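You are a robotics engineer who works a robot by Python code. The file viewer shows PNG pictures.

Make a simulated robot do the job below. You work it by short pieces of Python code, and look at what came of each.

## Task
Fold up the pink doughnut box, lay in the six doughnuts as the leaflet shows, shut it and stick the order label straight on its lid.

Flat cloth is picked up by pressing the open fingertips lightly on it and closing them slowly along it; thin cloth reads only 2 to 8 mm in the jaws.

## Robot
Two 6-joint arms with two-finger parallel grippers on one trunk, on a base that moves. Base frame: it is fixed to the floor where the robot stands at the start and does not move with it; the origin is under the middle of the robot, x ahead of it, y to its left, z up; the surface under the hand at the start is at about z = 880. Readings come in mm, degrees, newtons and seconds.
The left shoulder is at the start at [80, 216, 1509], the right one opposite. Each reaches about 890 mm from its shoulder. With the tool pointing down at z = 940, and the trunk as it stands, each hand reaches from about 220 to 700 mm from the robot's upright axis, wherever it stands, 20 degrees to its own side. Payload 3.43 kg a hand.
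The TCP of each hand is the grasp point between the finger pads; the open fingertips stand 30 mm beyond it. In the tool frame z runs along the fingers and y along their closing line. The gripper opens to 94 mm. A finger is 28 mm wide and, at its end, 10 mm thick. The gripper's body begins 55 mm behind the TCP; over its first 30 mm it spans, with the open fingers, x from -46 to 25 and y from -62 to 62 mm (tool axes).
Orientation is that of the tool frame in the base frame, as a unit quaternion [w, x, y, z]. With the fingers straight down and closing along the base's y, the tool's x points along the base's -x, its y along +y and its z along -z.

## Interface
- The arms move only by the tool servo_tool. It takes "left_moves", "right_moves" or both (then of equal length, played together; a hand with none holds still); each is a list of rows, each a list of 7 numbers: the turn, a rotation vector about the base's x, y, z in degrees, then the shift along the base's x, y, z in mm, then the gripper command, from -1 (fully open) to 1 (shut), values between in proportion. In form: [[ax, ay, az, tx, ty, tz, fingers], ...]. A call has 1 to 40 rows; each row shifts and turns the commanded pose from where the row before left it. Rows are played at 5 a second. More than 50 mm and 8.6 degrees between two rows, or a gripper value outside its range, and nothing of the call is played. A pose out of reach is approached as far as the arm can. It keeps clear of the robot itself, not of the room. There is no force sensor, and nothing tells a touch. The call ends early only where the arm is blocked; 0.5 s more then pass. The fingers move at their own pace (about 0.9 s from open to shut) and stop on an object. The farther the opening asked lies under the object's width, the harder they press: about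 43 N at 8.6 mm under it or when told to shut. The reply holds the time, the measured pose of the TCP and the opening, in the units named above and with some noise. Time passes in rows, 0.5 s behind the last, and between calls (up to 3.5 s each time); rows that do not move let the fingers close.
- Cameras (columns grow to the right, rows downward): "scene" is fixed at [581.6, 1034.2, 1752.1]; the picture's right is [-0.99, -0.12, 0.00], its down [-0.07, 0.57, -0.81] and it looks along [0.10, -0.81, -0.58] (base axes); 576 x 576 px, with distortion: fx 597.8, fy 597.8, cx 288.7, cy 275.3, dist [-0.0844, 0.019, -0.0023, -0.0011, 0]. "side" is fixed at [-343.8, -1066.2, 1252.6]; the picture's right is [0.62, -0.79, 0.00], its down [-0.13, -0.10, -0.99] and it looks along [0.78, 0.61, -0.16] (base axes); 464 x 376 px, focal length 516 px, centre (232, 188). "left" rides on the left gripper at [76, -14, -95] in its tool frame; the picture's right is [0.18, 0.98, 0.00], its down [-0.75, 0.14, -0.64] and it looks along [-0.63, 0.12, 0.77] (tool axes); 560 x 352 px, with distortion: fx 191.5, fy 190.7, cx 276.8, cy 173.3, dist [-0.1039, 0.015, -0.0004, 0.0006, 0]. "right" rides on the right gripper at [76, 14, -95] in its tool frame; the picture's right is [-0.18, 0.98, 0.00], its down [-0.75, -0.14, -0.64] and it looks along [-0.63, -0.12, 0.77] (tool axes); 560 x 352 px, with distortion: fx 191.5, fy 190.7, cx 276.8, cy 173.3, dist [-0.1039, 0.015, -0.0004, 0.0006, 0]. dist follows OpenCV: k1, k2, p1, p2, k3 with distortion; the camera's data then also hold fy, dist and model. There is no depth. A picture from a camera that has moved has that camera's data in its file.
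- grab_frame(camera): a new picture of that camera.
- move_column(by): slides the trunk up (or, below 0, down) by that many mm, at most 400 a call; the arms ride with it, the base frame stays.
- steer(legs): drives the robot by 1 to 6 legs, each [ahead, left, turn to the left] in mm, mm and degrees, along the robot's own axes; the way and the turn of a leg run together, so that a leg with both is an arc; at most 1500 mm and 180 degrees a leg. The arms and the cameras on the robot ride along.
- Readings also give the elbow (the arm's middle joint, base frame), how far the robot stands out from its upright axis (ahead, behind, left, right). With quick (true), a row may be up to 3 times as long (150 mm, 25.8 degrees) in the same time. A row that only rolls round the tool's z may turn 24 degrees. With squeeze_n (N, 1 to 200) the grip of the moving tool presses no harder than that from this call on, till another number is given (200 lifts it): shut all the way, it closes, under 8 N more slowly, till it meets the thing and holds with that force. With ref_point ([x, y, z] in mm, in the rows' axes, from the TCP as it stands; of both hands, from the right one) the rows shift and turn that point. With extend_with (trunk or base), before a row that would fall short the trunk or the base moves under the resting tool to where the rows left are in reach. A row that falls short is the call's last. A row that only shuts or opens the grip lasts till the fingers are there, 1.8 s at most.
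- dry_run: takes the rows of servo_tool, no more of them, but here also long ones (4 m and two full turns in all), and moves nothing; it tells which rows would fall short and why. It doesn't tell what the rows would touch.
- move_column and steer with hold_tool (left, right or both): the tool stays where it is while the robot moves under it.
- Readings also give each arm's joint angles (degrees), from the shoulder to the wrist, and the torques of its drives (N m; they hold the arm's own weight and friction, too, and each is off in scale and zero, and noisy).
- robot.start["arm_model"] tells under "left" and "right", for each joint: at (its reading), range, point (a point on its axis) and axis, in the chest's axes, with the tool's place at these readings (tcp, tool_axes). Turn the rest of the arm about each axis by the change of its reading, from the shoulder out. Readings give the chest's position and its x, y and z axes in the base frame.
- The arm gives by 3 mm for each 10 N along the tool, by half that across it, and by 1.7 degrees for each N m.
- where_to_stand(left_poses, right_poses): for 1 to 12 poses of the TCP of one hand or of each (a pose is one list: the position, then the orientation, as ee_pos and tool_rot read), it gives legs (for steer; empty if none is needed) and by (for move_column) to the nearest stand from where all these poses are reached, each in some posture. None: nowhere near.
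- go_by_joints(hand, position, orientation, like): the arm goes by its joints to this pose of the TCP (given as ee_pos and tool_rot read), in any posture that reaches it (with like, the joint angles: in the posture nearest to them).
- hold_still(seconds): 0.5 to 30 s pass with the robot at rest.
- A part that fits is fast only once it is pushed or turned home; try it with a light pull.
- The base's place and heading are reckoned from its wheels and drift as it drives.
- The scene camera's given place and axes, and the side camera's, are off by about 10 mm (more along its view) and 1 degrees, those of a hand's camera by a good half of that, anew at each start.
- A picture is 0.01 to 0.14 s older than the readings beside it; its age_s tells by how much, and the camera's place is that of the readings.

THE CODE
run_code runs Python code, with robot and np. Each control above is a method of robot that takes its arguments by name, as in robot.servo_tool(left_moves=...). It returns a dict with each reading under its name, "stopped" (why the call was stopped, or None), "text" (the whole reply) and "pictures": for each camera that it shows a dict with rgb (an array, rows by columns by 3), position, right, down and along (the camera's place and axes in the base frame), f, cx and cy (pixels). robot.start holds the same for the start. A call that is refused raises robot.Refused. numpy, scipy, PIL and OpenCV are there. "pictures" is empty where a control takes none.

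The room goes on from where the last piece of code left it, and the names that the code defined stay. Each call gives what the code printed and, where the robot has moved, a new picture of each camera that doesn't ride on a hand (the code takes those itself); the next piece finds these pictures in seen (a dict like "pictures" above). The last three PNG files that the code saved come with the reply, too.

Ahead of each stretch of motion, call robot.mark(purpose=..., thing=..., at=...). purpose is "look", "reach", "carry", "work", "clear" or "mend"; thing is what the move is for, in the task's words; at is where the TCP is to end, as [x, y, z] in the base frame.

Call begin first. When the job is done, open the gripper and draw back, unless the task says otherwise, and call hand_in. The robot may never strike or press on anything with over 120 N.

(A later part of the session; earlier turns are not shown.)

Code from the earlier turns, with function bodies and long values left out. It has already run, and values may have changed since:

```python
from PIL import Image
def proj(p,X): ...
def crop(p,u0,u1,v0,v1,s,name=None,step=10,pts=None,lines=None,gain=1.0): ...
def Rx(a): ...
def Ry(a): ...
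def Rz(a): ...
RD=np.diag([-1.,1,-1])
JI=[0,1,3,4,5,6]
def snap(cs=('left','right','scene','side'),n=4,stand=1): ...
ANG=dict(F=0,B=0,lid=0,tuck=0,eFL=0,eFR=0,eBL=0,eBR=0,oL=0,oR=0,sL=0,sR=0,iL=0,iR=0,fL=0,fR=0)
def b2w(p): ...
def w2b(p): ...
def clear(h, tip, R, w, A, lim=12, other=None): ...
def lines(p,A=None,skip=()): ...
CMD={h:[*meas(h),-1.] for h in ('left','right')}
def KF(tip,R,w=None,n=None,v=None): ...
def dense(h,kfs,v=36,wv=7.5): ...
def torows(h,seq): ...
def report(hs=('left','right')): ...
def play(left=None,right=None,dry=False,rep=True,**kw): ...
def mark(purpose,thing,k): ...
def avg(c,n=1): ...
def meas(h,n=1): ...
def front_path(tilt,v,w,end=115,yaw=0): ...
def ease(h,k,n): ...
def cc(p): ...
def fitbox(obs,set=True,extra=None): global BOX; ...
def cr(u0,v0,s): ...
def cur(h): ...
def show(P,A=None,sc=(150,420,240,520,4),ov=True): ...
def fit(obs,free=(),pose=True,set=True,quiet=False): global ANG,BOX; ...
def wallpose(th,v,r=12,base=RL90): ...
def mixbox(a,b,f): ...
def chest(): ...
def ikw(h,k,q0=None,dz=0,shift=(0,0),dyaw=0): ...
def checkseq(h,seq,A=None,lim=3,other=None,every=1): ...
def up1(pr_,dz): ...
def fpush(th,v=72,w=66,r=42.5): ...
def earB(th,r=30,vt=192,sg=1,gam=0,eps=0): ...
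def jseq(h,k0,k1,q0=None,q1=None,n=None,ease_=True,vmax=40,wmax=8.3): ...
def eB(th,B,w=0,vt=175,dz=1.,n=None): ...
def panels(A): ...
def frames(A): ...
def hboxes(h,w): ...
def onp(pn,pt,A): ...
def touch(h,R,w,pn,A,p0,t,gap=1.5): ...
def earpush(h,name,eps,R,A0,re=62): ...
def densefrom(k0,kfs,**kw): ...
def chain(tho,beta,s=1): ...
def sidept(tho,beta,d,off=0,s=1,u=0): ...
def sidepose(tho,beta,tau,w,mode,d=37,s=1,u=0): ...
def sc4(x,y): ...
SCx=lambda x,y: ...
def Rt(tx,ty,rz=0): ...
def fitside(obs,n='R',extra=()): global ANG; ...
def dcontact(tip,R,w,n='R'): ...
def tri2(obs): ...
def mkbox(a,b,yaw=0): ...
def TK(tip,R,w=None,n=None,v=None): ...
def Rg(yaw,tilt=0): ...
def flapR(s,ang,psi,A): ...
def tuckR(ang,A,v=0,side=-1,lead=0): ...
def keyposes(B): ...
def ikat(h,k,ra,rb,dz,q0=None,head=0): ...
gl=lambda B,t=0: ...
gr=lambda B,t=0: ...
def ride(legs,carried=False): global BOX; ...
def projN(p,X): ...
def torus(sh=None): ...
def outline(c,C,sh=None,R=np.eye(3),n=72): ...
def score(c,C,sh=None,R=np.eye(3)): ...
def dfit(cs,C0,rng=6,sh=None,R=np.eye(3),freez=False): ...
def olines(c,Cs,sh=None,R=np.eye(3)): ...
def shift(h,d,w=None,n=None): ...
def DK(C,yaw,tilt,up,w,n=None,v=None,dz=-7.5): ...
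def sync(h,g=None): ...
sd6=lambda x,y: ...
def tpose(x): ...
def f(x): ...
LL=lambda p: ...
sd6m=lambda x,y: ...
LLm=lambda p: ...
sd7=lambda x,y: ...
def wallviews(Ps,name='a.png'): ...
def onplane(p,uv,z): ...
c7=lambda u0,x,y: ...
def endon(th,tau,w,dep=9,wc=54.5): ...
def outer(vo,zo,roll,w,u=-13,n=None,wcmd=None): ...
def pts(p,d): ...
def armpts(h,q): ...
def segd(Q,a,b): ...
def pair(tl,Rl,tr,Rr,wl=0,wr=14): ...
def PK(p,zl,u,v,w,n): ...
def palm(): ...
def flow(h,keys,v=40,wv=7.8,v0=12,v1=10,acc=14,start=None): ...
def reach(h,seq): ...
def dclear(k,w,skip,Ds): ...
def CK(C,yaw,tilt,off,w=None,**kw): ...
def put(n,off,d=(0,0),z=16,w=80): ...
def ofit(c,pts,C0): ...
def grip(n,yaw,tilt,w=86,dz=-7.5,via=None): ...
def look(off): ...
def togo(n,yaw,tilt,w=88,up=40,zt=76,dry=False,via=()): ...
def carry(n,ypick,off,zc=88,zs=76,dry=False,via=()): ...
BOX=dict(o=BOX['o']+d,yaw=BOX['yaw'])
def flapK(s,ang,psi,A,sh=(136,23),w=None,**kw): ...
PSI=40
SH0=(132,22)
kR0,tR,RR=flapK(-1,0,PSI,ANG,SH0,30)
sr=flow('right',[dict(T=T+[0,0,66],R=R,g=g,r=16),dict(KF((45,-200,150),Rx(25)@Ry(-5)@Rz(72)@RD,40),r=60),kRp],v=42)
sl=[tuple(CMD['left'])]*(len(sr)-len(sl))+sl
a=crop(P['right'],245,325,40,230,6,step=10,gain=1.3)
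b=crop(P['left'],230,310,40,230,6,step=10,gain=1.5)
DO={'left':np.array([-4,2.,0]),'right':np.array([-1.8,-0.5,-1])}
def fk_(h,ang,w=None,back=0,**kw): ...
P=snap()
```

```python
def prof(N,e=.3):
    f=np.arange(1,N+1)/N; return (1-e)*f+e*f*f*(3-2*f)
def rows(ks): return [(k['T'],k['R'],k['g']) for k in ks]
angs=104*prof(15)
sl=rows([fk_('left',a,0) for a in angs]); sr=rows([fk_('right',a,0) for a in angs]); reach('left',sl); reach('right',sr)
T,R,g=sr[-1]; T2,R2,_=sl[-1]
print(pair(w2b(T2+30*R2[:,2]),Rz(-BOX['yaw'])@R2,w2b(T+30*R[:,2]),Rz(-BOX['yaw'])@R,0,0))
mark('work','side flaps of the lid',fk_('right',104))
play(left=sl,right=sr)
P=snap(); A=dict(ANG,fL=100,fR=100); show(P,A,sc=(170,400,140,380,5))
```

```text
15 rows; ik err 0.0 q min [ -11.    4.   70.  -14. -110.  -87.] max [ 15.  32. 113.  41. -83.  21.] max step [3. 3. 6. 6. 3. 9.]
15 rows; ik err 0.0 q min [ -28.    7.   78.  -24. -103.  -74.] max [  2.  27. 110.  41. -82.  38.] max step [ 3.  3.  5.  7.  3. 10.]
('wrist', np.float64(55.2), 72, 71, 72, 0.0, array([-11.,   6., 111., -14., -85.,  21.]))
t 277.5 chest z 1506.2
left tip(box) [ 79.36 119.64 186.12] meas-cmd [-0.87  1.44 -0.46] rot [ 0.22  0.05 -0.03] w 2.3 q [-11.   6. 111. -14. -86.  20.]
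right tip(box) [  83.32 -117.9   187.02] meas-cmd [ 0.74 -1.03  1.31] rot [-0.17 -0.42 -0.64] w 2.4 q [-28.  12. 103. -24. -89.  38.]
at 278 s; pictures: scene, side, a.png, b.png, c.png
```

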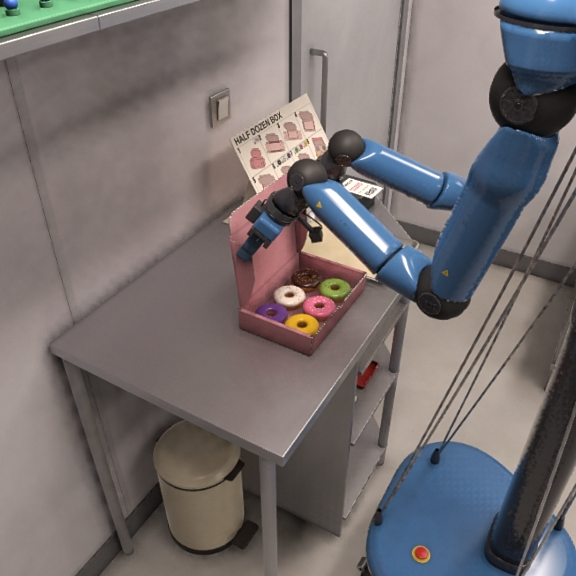

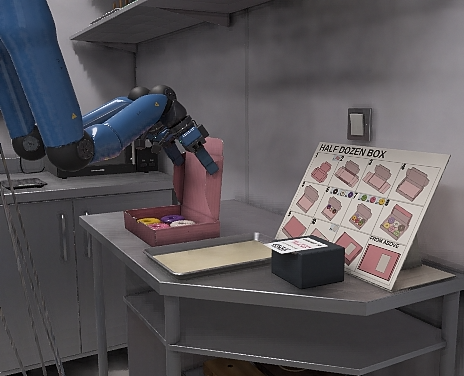

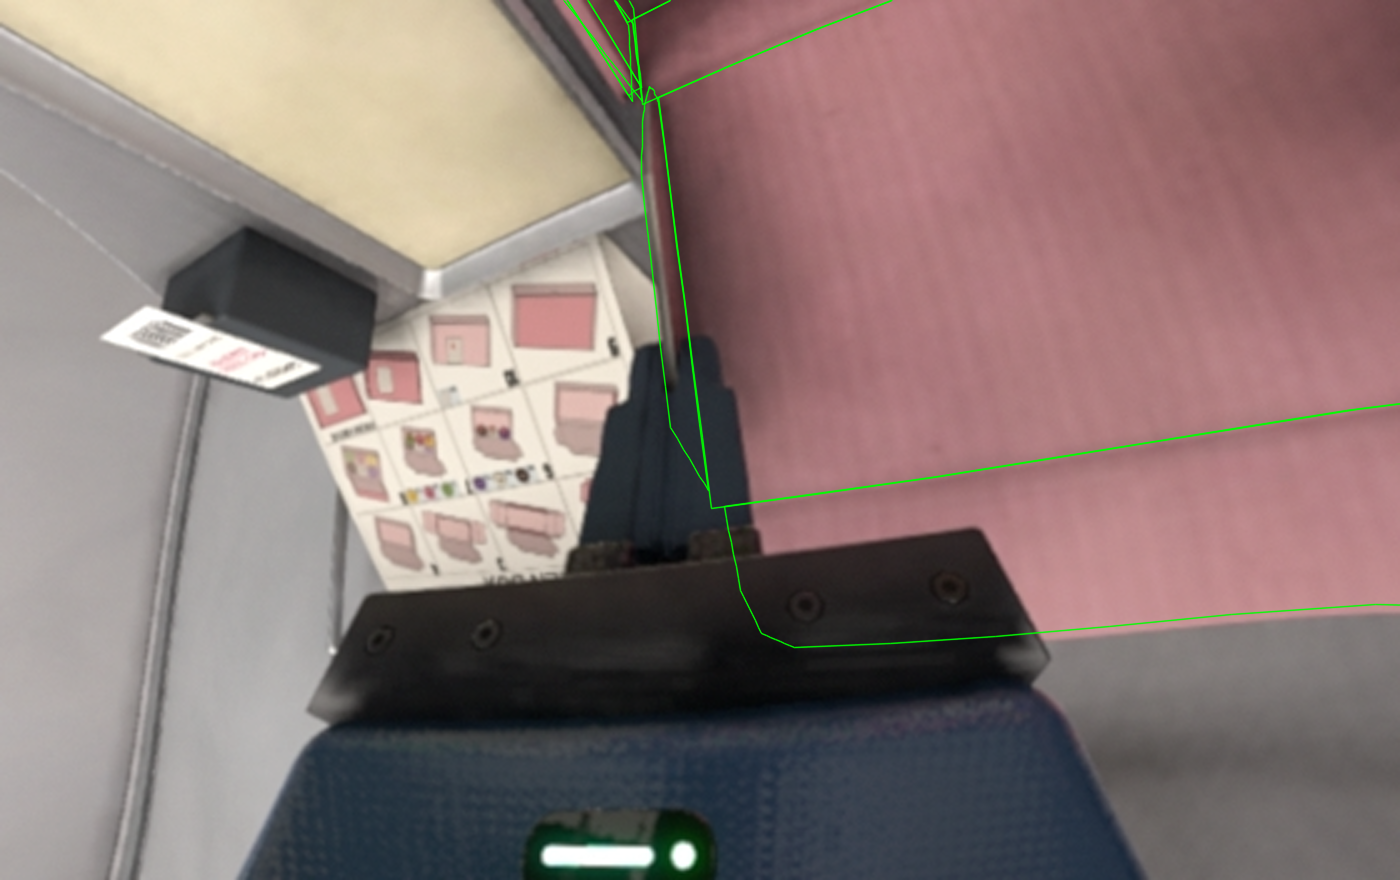

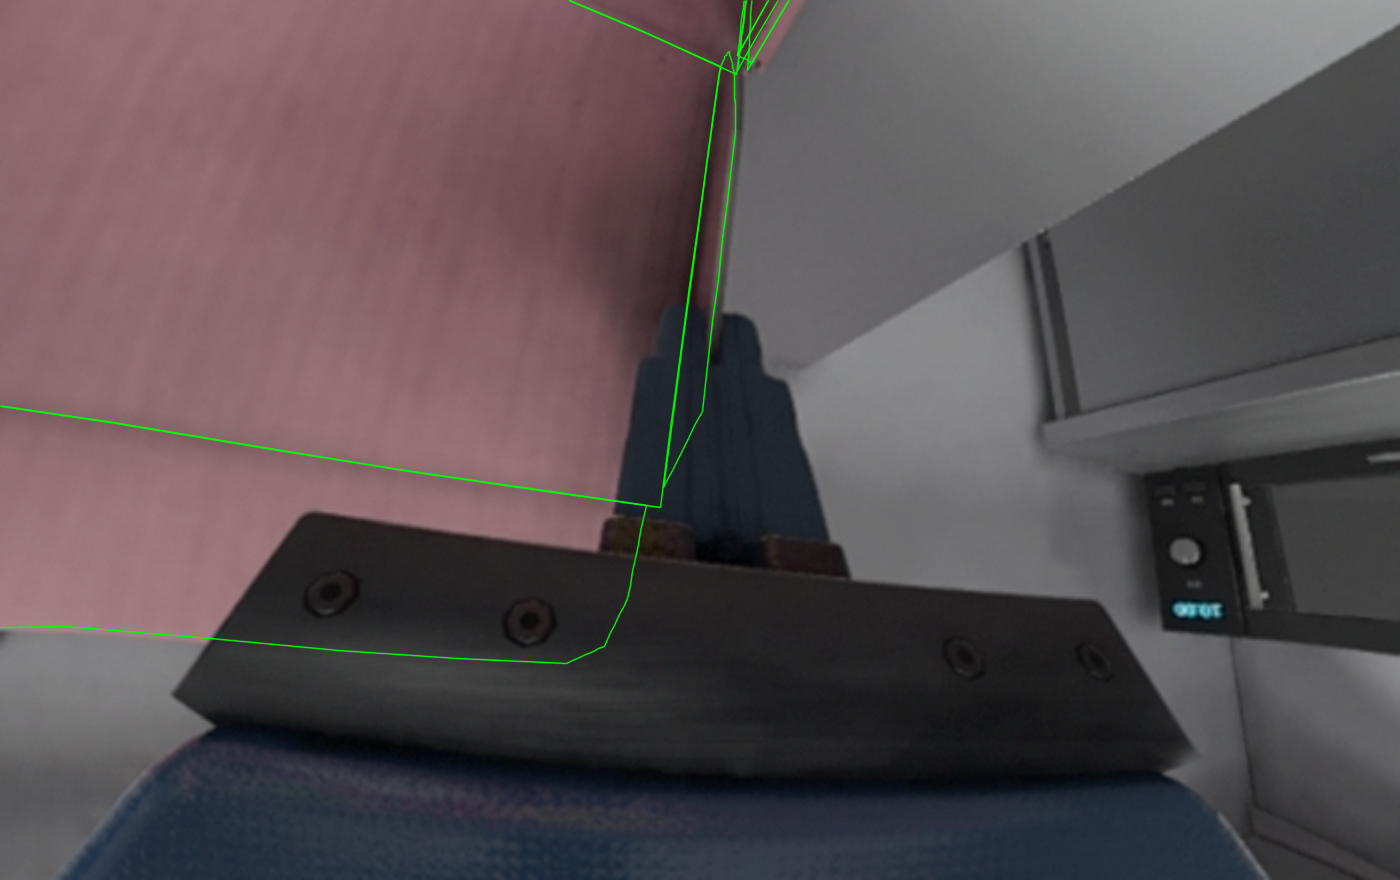

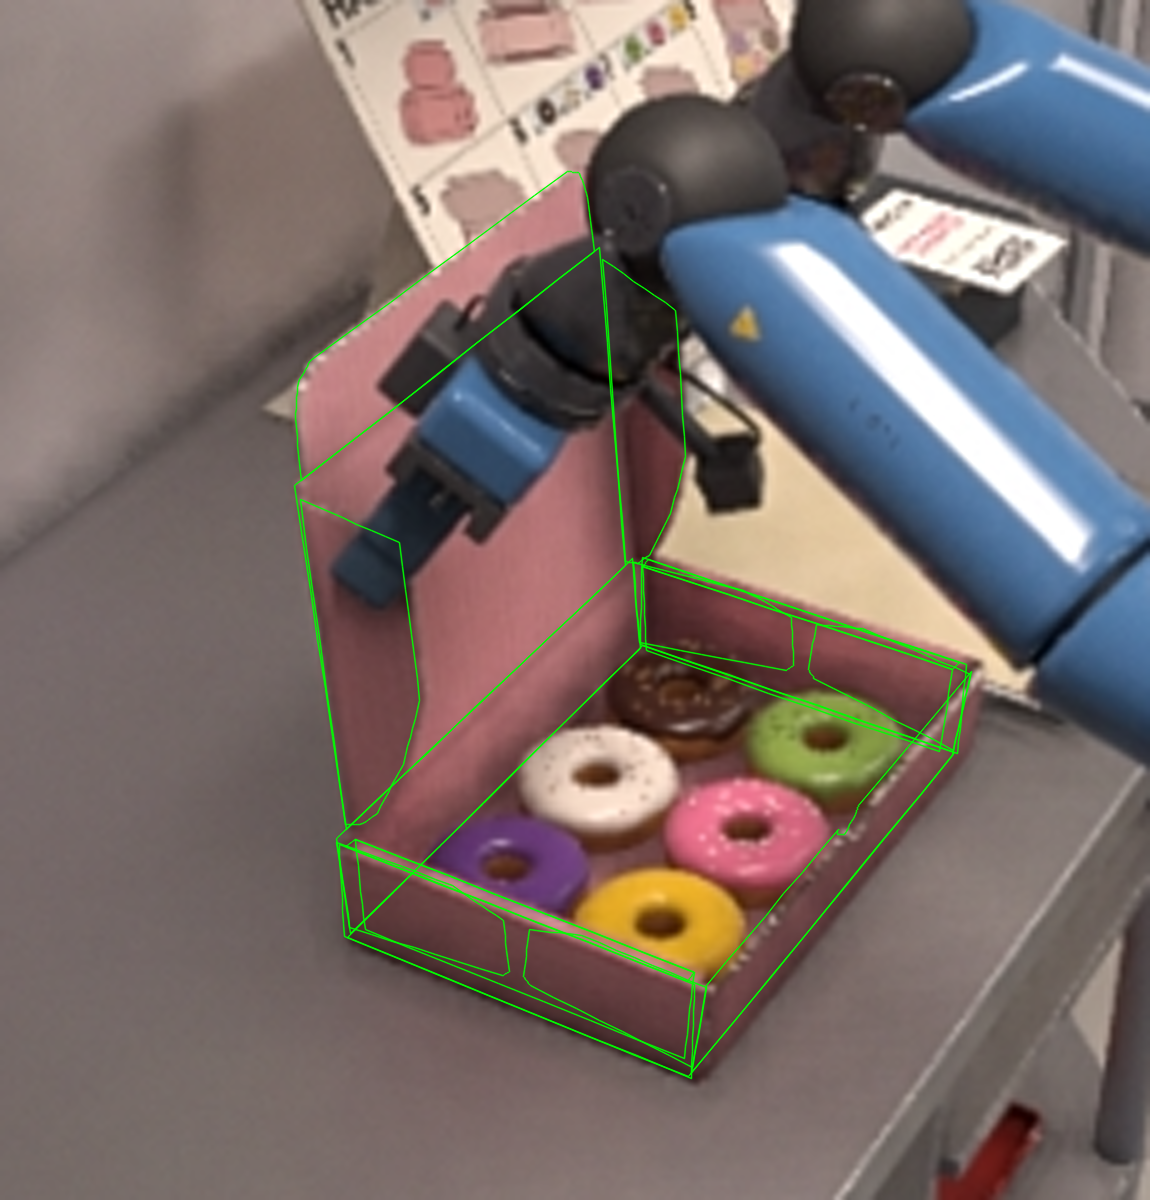

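```python
def rel(h,w=46,back=0,out=14,**kw):
    s=1 if h=='left' else -1; k,tip,R=flapK(s,90,PSI,ANG,SH0); k=KF(tip+DO[h]+[0,s*out,0]-back*R[:,2],R,w); k.update(kw); return k
ANG.update(fL=52,fR=52)
VT=-45
def tk(ang,w=None,back=0,lead=0,d=(0,0,0),**kw):
    tip,R=tuckR(ang,ANG,VT,-1,lead); k=KF(tip+np.array(d,float)-back*R[:,2],R,w); k.update(kw); return k
kt0=tk(12,48,lead=13); ktp=tk(12,48,back=38,lead=13)
r0=rel('right'); st=(r0['T'],r0['R'],r0['g'])
sr=flow('right',[rel('right',back=48,r=14),dict(KF((50,-85,275),Rx(3)@Ry(-27)@Rz(45)@RD,48),r=40),ktp],start=st)
reach('right',sr); checkseq('right',sr,lim=8)
print([tuple(w2b(T+30*R[:,2]).round().astype(int).tolist()) for T,R,g in sr])
# pushers for the side flaps
RWL=Rz(-14)@Rx(-35)@Ry(-12)@RD
RWR=Rz(14)@Rx(35)@Ry(-12)@Rz(90)@RD
def pushK(h,al,gam,A=None,s_=137,h_=27,gap=0.,R=None,**kw):
    s=1 if h=='left' else -1; n='fL' if s>0 else 'fR'; A=dict(A or ANG); A.update({'lid':180-al-A['B'],n:gam})
    R=(RWL if s>0 else RWR) if R is None else R
    c=onp('lid',(140.5+s_,s*122.5),A)+h_*frames(A)['lid'][:3,2]
    tip=touch(h,R,0,n,A,c,np.array([0,-s,0.]),gap=1+gap)
    k=KF(tip+DO[h],R,0); k.update(kw); return k,tip,A
for h in ('left','right'):
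    q=None
    for al,gam in ((95,52),(95,75),(90,95),(70,96),(50,96),(35,96),(22,96)):
        k,tip,A=pushK(h,al,gam,dict(ANG,tuck=58)); q,e=ikw(h,k,q)
        print(h,al,gam,tip.round(1),q[JI].round(),round(e,1),[c for c in clear(h,tip,RWL if h=='left' else RWR,0,A,lim=7)])
```

```text
15 rows; ik err 0.0 q min [ -28.    7.   99.  -13. -112.  -66.] max [-22.  31. 118.  -9. -87.  20.] max step [1. 2. 5. 1. 5. 7.]
[(72, -136, 200), (56, -134, 224), (53, -125, 236), (53, -117, 244), (52, -108, 252), (52, -100, 260), (53, -92, 267), (56, -85, 272), (60, -77, 276), (65, -71, 279), (72, -64, 280), (79, -58, 282), (86, -52, 284), (90, -47, 285), (93, -45, 285)]
left 95 52 [ 77.6 157.9 192. ] [  17.   25.   84.   39. -112.  -14.] 0.0 [('fL', 'tip-', 1.5)]
left 95 75 [ 77.6 140.7 192. ] [  15.   24.   85.   39. -111.  -12.] 0.0 [('fL', 'tip-', 0.7)]
left 90 95 [ 65.6 128.1 190.2] [  14.   22.   89.   39. -111.  -11.] 0.0 [('fL', 'tip+', 5.0), ('fL', 'tip-', 1.1)]
left 70 96 [ 20.4 130.5 172.7] [  15.   14.   96.   40. -112.  -12.] 0.0 [('fL', 'tip-', 0.8)]
left 50 96 [-16.2 130.3 140.7] [  17.    8.   99.   39. -111.  -15.] 0.0 [('fL', 'tip-', 1.8)]
left 35 96 [-35.1 130.  109.6] [  18.    5.   98.   38. -107.  -19.] 0.0 [('fL', 'tip-', 0.8)]
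left 22 96 [-44.6 129.3  79.4] [  18.    3.   94.   37. -103.  -23.] 0.0 [('fL', 'tip-', 0.7)]
right 95 52 [  77.6 -161.4  192. ] [   3.   20.   91.   38. -105.  -90.] 0.0 [('fR', 'tip+', 2.2), ('fR', 'tip-', 4.5)]
right 95 75 [  77.6 -144.1  192. ] [   1.   20.   91.   38. -103.  -89.] 0.0 [('fR', 'tip+', 1.1), ('fR', 'tip-', 2.6)]
right 90 95 [  65.6 -132.6  190.2] [  -0.   18.   94.   37. -103.  -87.] 0.0 [('fR', 'tip+', 2.0), ('fR', 'tip-', 1.2)]
right 70 96 [  20.4 -131.3  172.7] [  -1.   11.  101.   37. -103.  -87.] 0.0 [('fR', 'tip+', 0.9), ('fR', 'tip-', 1.7)]
right 50 96 [ -16.2 -133.5  140.7] [  -0.    4.  104.   37. -100.  -90.] 0.0 [('fR', 'tip+', 3.8), ('fR', 'tip-', 2.4)]
right 35 96 [ -35.1 -133.4  109.6] [ -0.   0. 102.  37. -95. -93.] 0.0 [('fR', 'tip+', 3.6), ('fR', 'tip-', 2.1)]
right 22 96 [ -44.6 -133.4   79.4] [ -1.  -2.  99.  36. -91. -96.] 0.0 [('fR', 'tip+', 3.1), ('fR', 'tip-', 1.9)]
at 278 s; pictures: none, as the robot has not moved
```

```python
RWL=Rz(9)@Rx(-35)@Ry(-14)@RD
RWR=Rz(-9)@Rx(35)@Ry(-14)@Rz(90)@RD
CORN=np.array([[x,y,-3.] for x in (-11,11) for y in (-7,7)])
def pushK(h,al,gam,A=None,s_=137,h_=None,gap=0.,**kw):
    s=1 if h=='left' else -1; n='fL' if s>0 else 'fR'; A=dict(A or ANG); A.update({'lid':180-al-A['B'],n:gam})
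    R=RWL if s>0 else RWR; F=frames(A)
    if h_ is None: h_=np.interp(al,[22,95],[25,18] if s>0 else [27,22])
    p0=onp('lid',(140.5+s_,s*122.5),A); c=p0+h_*F['lid'][:3,2]; nn=-F[n][:3,2]
    d=(c+CORN@R.T-p0)@nn; t=(4+gap-d.min())/(nn[1]*s); tip=c+[0,s*t,0]
    pc=tip+(CORN@R.T)[d.argmin()]-p0
    k=KF(tip+DO[h],R,0); k.update(kw); return k,tip,A,(round(s_+pc@F[n][:3,0]),round(s*pc@F[n][:3,1]))
for h in ('left','right'):
    q=None
    for al,gam in ((95,52),(95,75),(90,98),(70,100),(50,100),(35,100),(22,100)):
        k,tip,A,pc=pushK(h,al,gam,dict(ANG,tuck=58)); q,e=ikw(h,k,q)
        print(h,al,gam,tip.round(1),pc,q[JI].round(),round(e,1),[c for c in clear(h,tip,RWL if h=='left' else RWR,0,A,lim=7) if c[0] not in ('fL','fR')])
l0=rel('left'); kLs=KF(pushK('left',95,52)[1]+DO['left']+[0,16,0],RWL,0)
sl=flow('left',[rel('left',back=48,r=14),dict(KF((52,178,208),Rz(0)@Rx(-20)@Ry(-24)@RD,10),r=25),kLs],start=(l0['T'],l0['R'],l0['g']),v=22)
reach('left',sl); checkseq('left',sl,lim=8)
print([tuple(w2b(T+30*R[:,2]).round().astype(int).tolist())+(round((1-g)*47),) for T,R,g in sl])
```

```text
left 95 52 [ 86.6 157.3 191.2] (140, 40) [ 16.  16.  97.  36. -99.   7.] 0.0 []
left 95 75 [ 86.6 141.6 191.2] (140, 31) [ 14.  16.  98.  36. -99.   8.] 0.0 []
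left 90 98 [ 74.1 129.8 190.2] (141, 29) [ 13.  13. 101.  36. -99.  10.] 0.0 [('lid', 'tip-', 6.0)]
left 70 100 [ 26.6 128.8 174.9] (145, 28) [ 15.   6. 108.  36. -99.   8.] 0.0 [('lid', 'tip-', 5.1)]
left 50 100 [-12.6 129.  143.8] (147, 27) [ 17.  -1. 110.  36. -96.   4.] 0.0 [('lid', 'tip-', 6.4)]
left 35 100 [-33.3 129.2 112.3] (148, 26) [ 18.  -5. 109.  36. -93.  -0.] 0.0 []
left 22 100 [-43.8 129.5  81.3] (148, 25) [ 18.  -7. 105.  36. -89.  -4.] 0.0 []
right 95 52 [  82.6 -159.4  191.6] (144, 40) [  1.  12. 103.  31. -92. -69.] 0.0 []
right 95 75 [  82.6 -143.7  191.6] (144, 31) [ -2.  12. 103.  30. -91. -67.] 0.0 []
right 90 98 [  70.2 -131.9  190.2] (144, 28) [ -3.  10. 105.  29. -90. -65.] 0.0 []
right 70 100 [  23.4 -131.2  173.8] (146, 27) [ -4.   2. 112.  29. -89. -65.] 0.0 []
right 50 100 [ -14.7 -131.5  142. ] (147, 25) [ -5.  -5. 114.  29. -84. -67.] 0.0 []
right 35 100 [ -34.6 -131.8  110.3] (146, 23) [ -5.  -9. 112.  29. -79. -70.] 0.0 []
right 22 100 [ -44.6 -132.    79.4] (145, 22) [ -5. -11. 108.  30. -74. -73.] 0.0 []
8 rows; ik err 0.0 q min [  -3.    3.   96.   -1. -101.   -1.] max [ 18.  17. 121.  37. -86.   5.] max step [6. 3. 6. 8. 5. 2.]
[(70, 137, 201, 46), (58, 138, 217, 46), (52, 149, 221, 36), (52, 162, 215, 24), (56, 171, 209, 13), (63, 175, 203, 7), (74, 176, 196, 3), (83, 175, 191, 0)]
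at 278 s; pictures: none, as the robot has not moved
```

```python
mark('clear','side flaps of the lid',rel('right',back=48))
play(left=[fk_('left',100,46,n=1),rel('left',n=2)],right=[fk_('right',100,46,n=1),rel('right',n=2)],squeeze_n=200)
P=snap(); show(P,ANG,sc=(170,400,140,380,5))
```

```text
t 278.5 chest z 1506.2
left tip(box) [ 78.27 137.53 187.44] meas-cmd [-1.14  0.24  0.73] rot [ 0.02 -0.17 -0.4 ] w 46.4 q [ -3.   4. 113.  -0. -83.   1.]
right tip(box) [  81.7  -134.76  187.77] meas-cmd [0.13 0.93 2.09] rot [ 0.29 -0.09  0.28] w 46.1 q [-21.   8. 109. -12. -84.  20.]
at 279 s; pictures: scene, side, a.png, b.png, c.png
```

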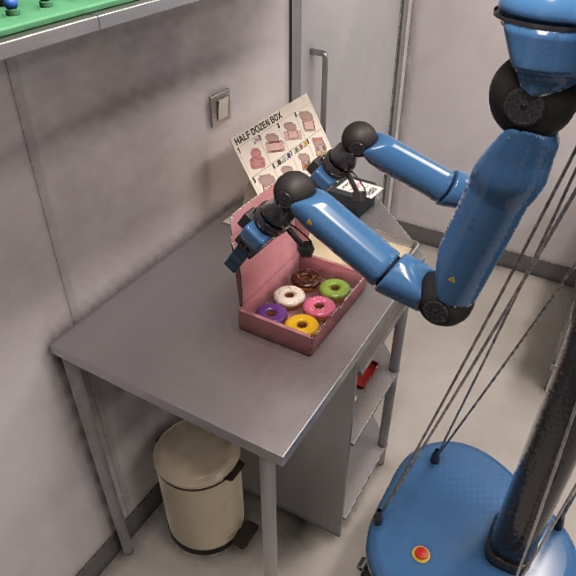

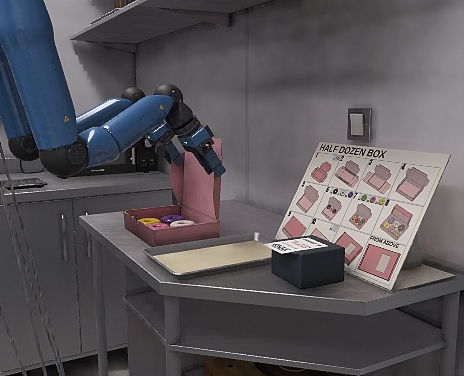

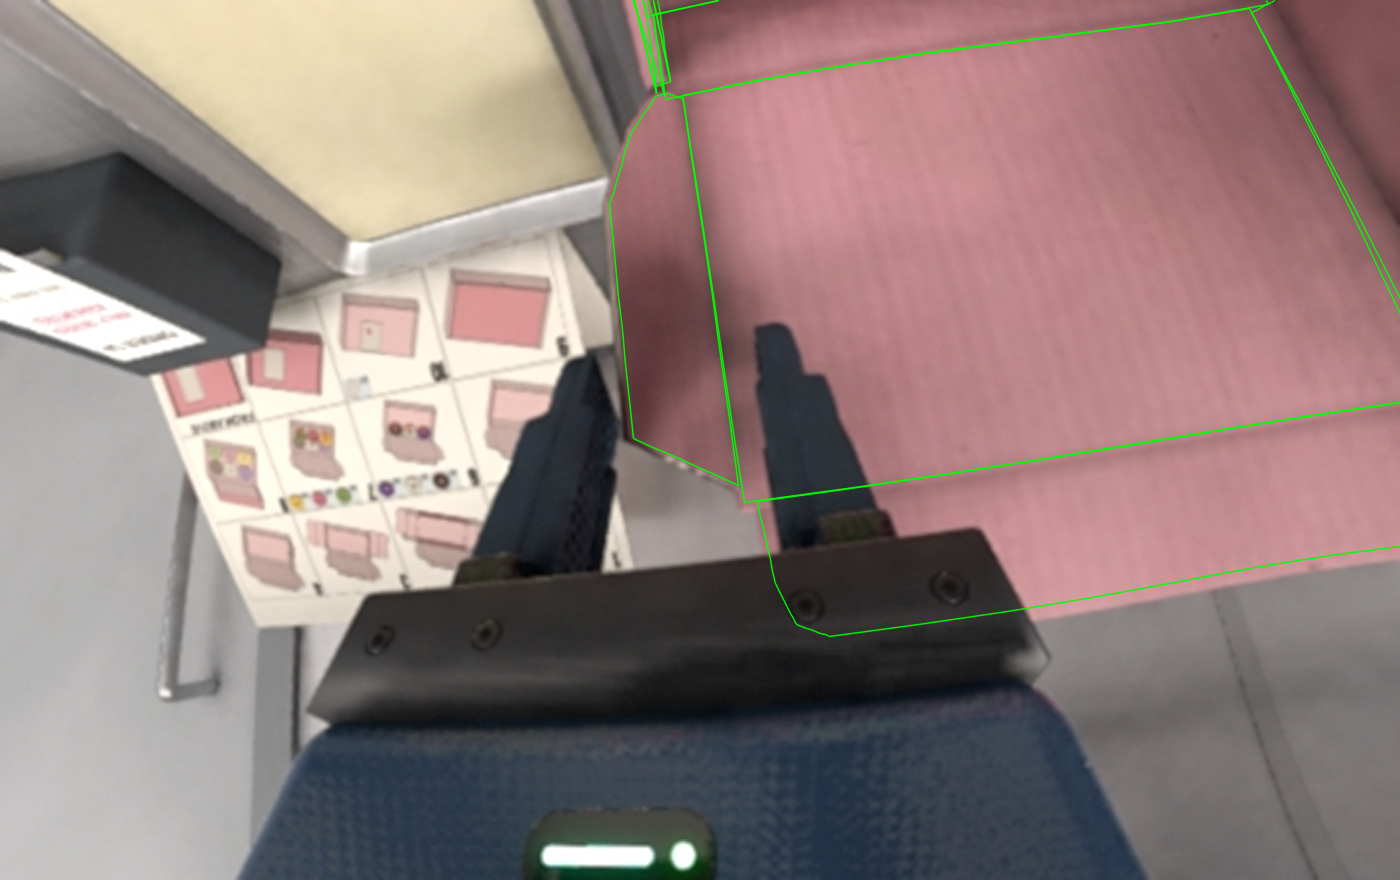

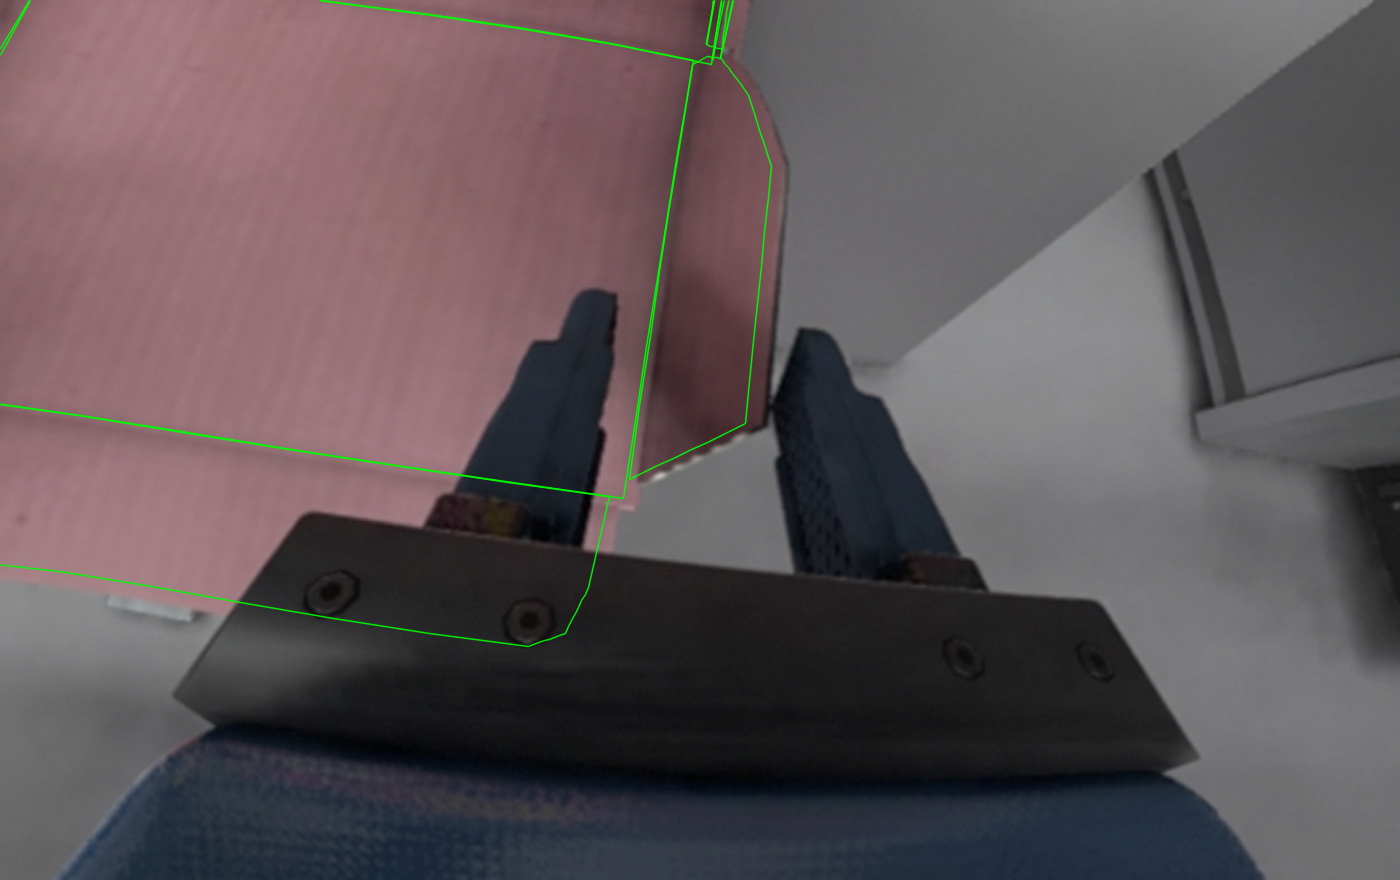

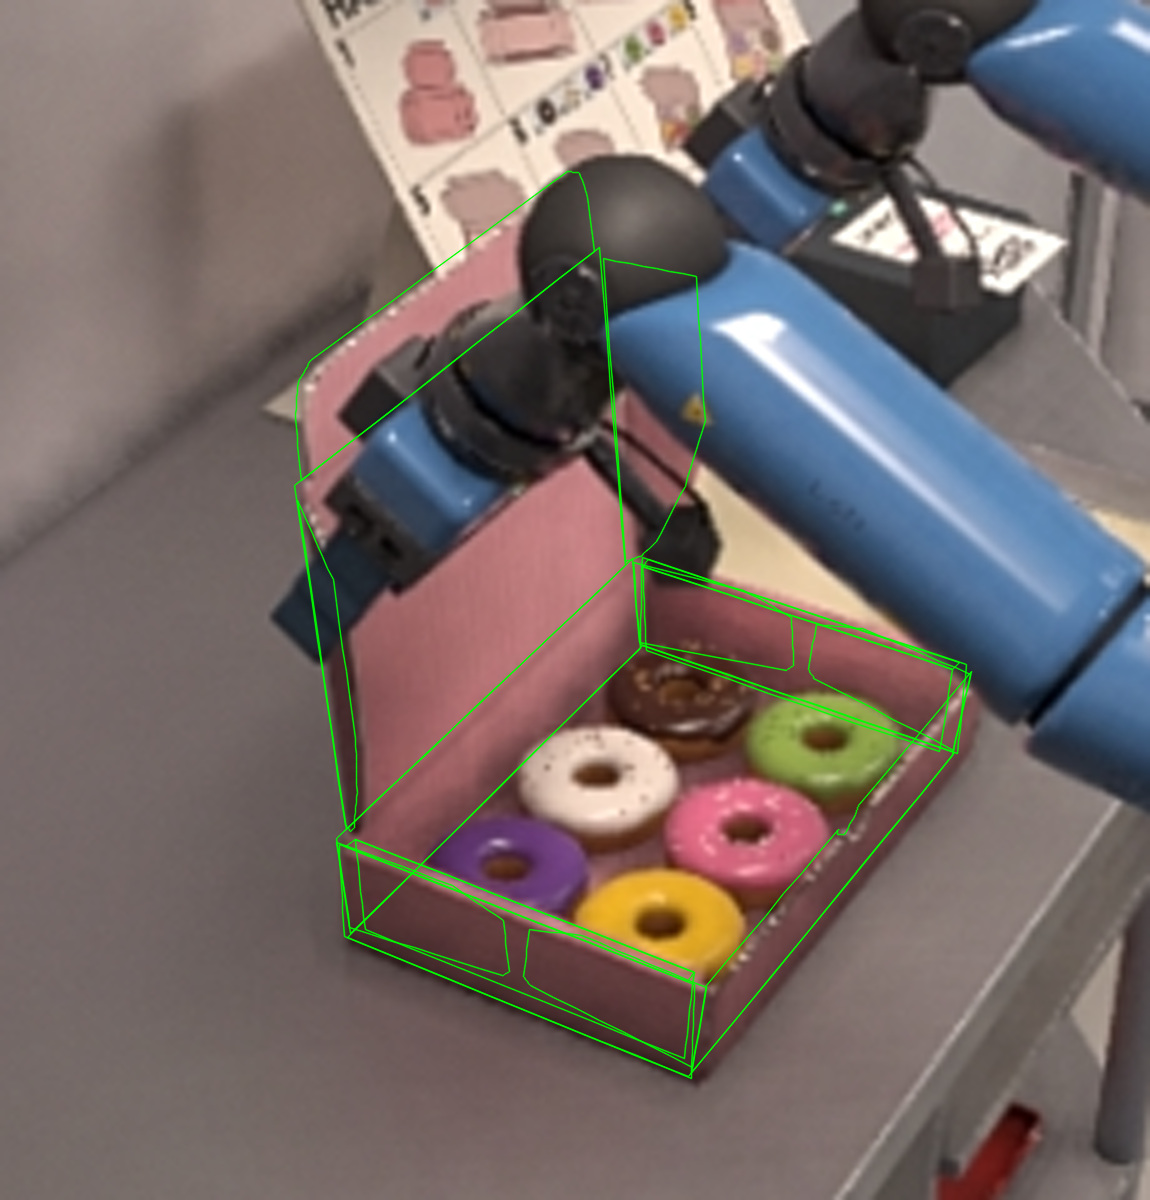

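```python
ANG.update(B=85.5,fL=50,fR=50)
DO={'left':np.array([-1.5,2.,0]),'right':np.array([0,-0.5,-0.5])}
ktp=tk(12,48,back=38,lead=13)
sr=flow('right',[rel('right',back=48,out=19,r=14),dict(KF((46,-85,275),Rx(3)@Ry(-27)@Rz(45)@RD,48),r=40),ktp])
kLs=KF(pushK('left',94.5,50)[1]+DO['left']+[0,15,0],RWL,0)
sl=flow('left',[rel('left',back=48,out=19,r=14),dict(KF((50,182,208),Rx(-20)@Ry(-24)@RD,0),r=25),kLs],v=15)
reach('right',sr); reach('left',sl); checkseq('right',sr[1:],lim=6); checkseq('left',sl[1:],lim=6)
mark('reach','tuck flap of the lid',tk(12,48,lead=13))
play(left=sl,right=sr)
P=snap(); show(P,ANG,sc=(170,400,140,380,5))
```

```text
15 rows; ik err 0.0 q min [ -29.    6.  101.  -13. -112.  -66.] max [-22.  30. 119. -10. -87.  20.] max step [1. 2. 6. 1. 5. 7.]
9 rows; ik err 0.0 q min [  -3.    3.   96.   -1. -101.   -2.] max [ 18.  17. 122.  37. -85.   5.] max step [5. 3. 6. 7. 4. 3.]
t 281.9 chest z 1506.2
left tip(box) [ 81.84 176.65 189.66] meas-cmd [-1.    0.61 -1.6 ] rot [-0.12 -0.01 -0.29] w 0.3 q [  18.   17.   95.   37. -100.    4.]
right tip(box) [ 89.22 -44.64 286.11] meas-cmd [1.71 0.36 0.75] rot [ 0.04  0.46 -0.08] w 47.9 q [ -29.   30.  100.  -11. -112.  -66.]
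at 282 s; pictures: scene, side, a.png, b.png, c.png
```

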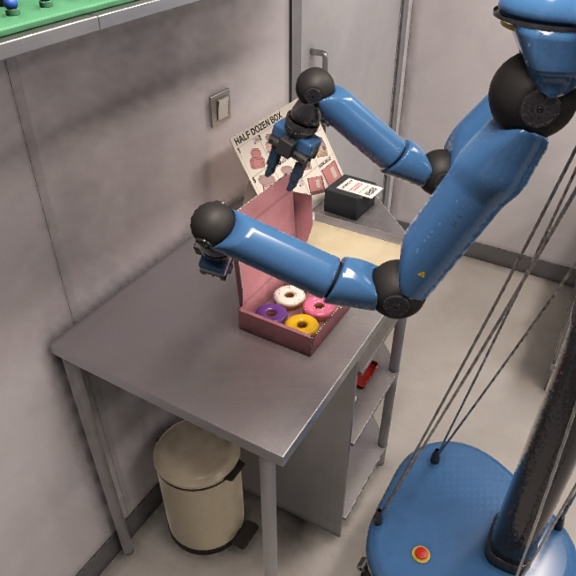

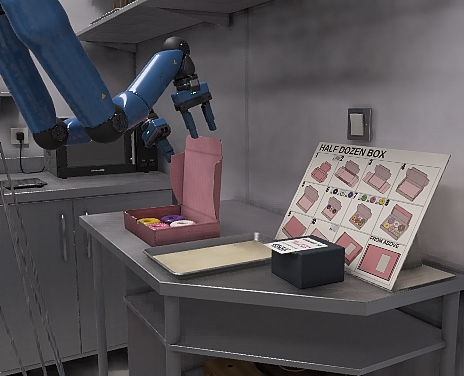

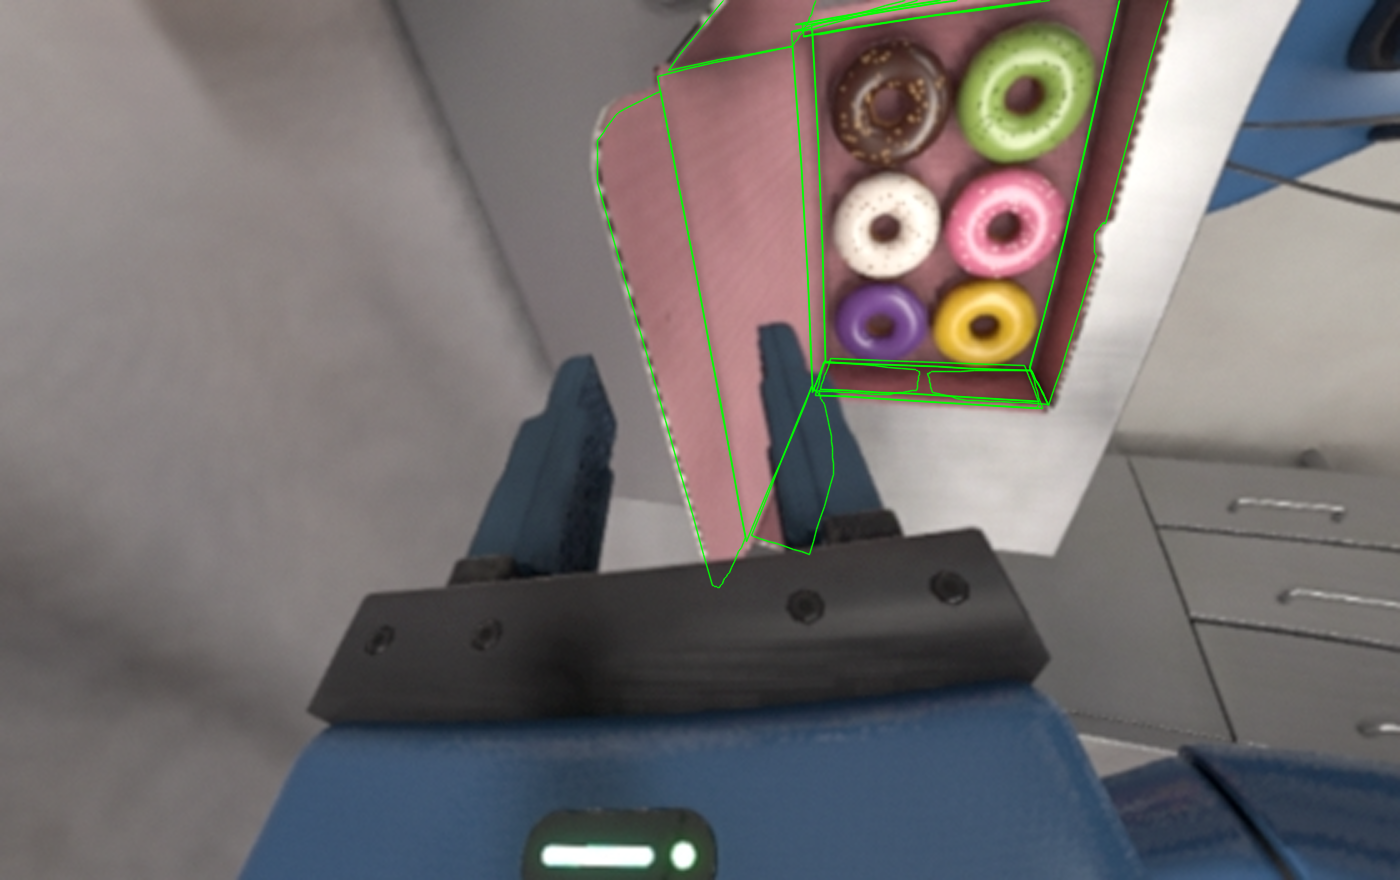

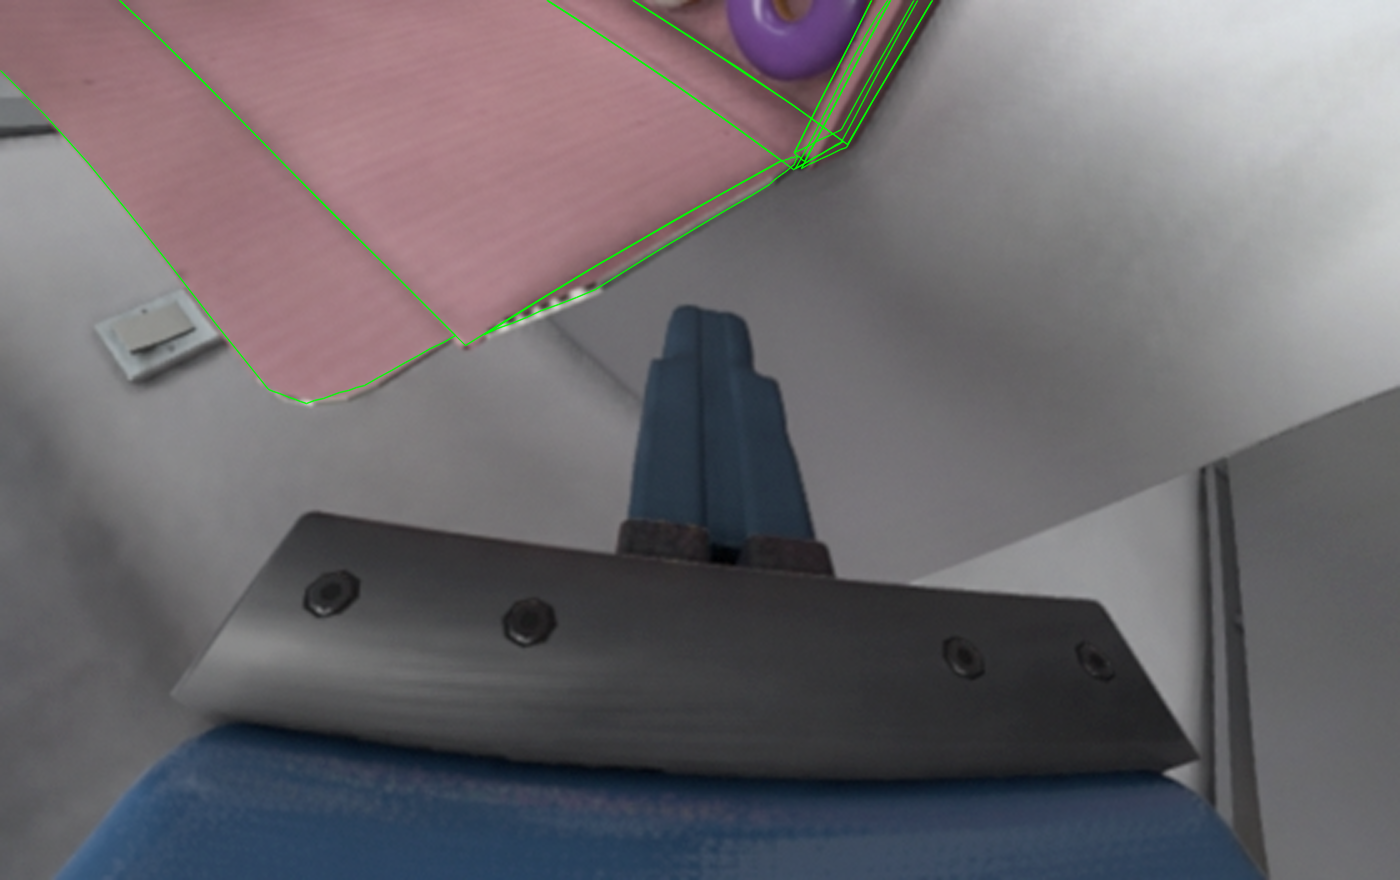

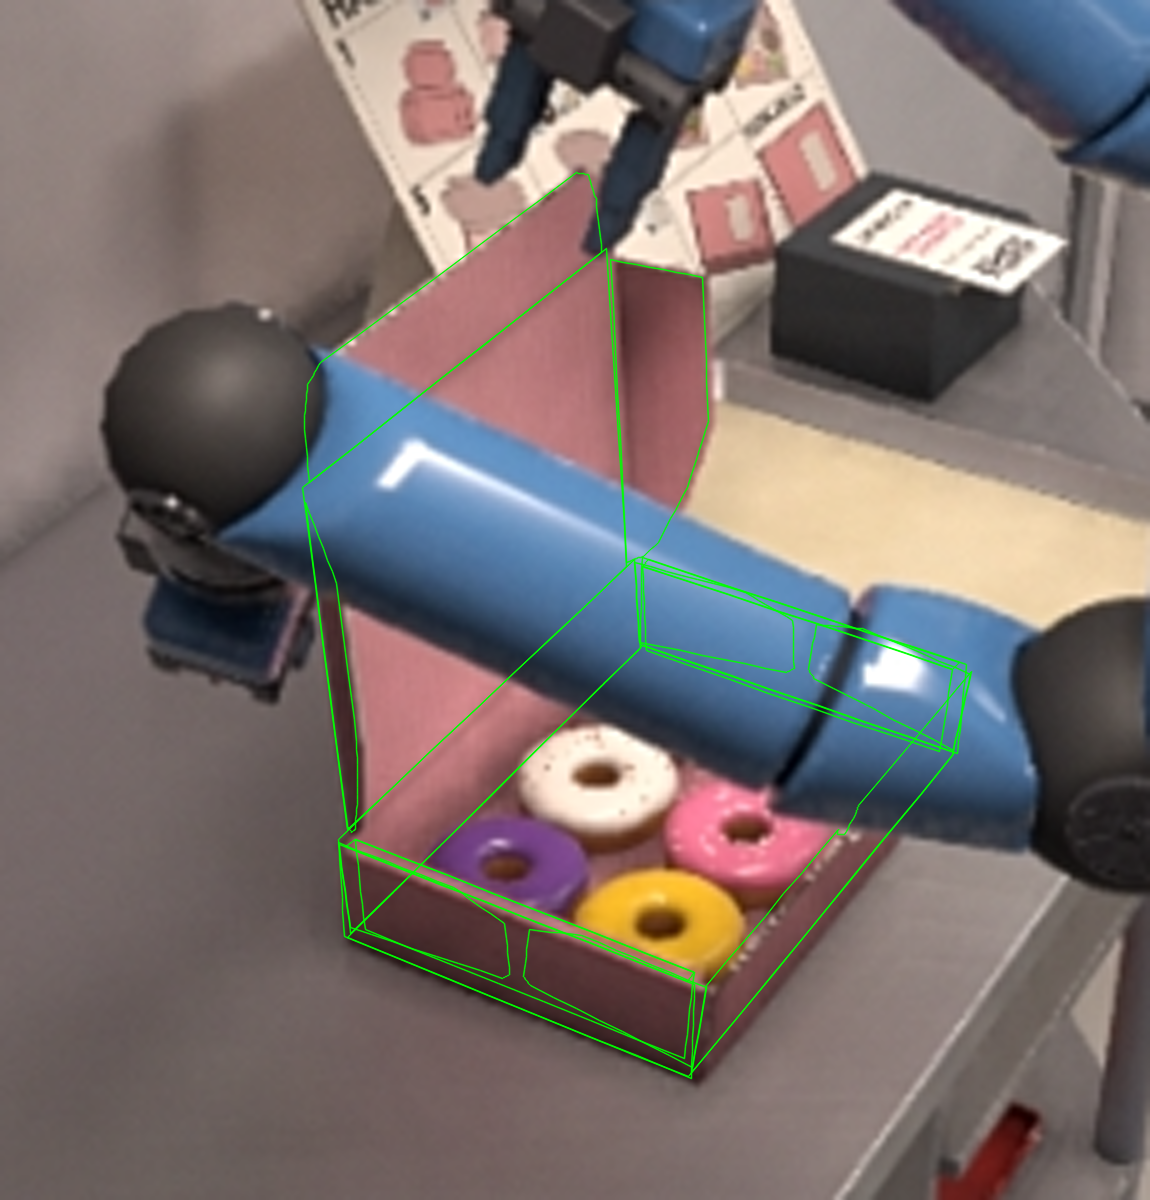

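```python
dT=(1,0,1.5)
play(right=flow('right',[tk(12,44,lead=13,d=dT)],v=20,v0=10,v1=8),rep=False)
play(right=[tk(15,0,lead=10,d=dT,n=1)],squeeze_n=24)
angs=25+(118-25)*prof(14)
sr=rows([tk(25,0,d=dT)]+[tk(a,0,d=dT) for a in angs]); reach('right',sr)
for a in (60,90,118):
    tip,R=tuckR(a,ANG,VT); print(a,tip.round(1),[c for c in clear('right',tip,R,2,dict(ANG,tuck=a),lim=12) if c[0]!='tuck'])
P=snap(); crop(P['right'],0,560,0,352,2.5,'a.png',step=0,lines=lines(P['right'],dict(ANG,tuck=25))); crop(P['side'],110,300,60,260,5,'b.png',step=0)
```

```text
t 284.2 chest z 1506.2
left tip(box) [ 81.84 176.65 189.77] meas-cmd [-1.    0.61 -1.5 ] rot [-0.12 -0.01 -0.29] w 0.3 q [  18.   17.   95.   37. -100.    4.]
right tip(box) [101.52 -43.99 251.2 ] meas-cmd [0.82 0.91 0.15] rot [ 0.23  0.23 -0.04] w 18.9 q [ -28.   29.   96.  -10. -106.  -65.]
15 rows; ik err 0.0 q min [ -42.   -1.   62. -136. -106.  -65.] max [-28.  28. 109. -10. -43.  45.] max step [ 2.  4.  8. 16.  9. 16.]
60 [ 84.9 -45.  238.9] []
90 [ 81.3 -45.  227. ] []
118 [ 83.7 -45.  215.6] []
at 285 s; pictures: scene, side, a.png, b.png
```

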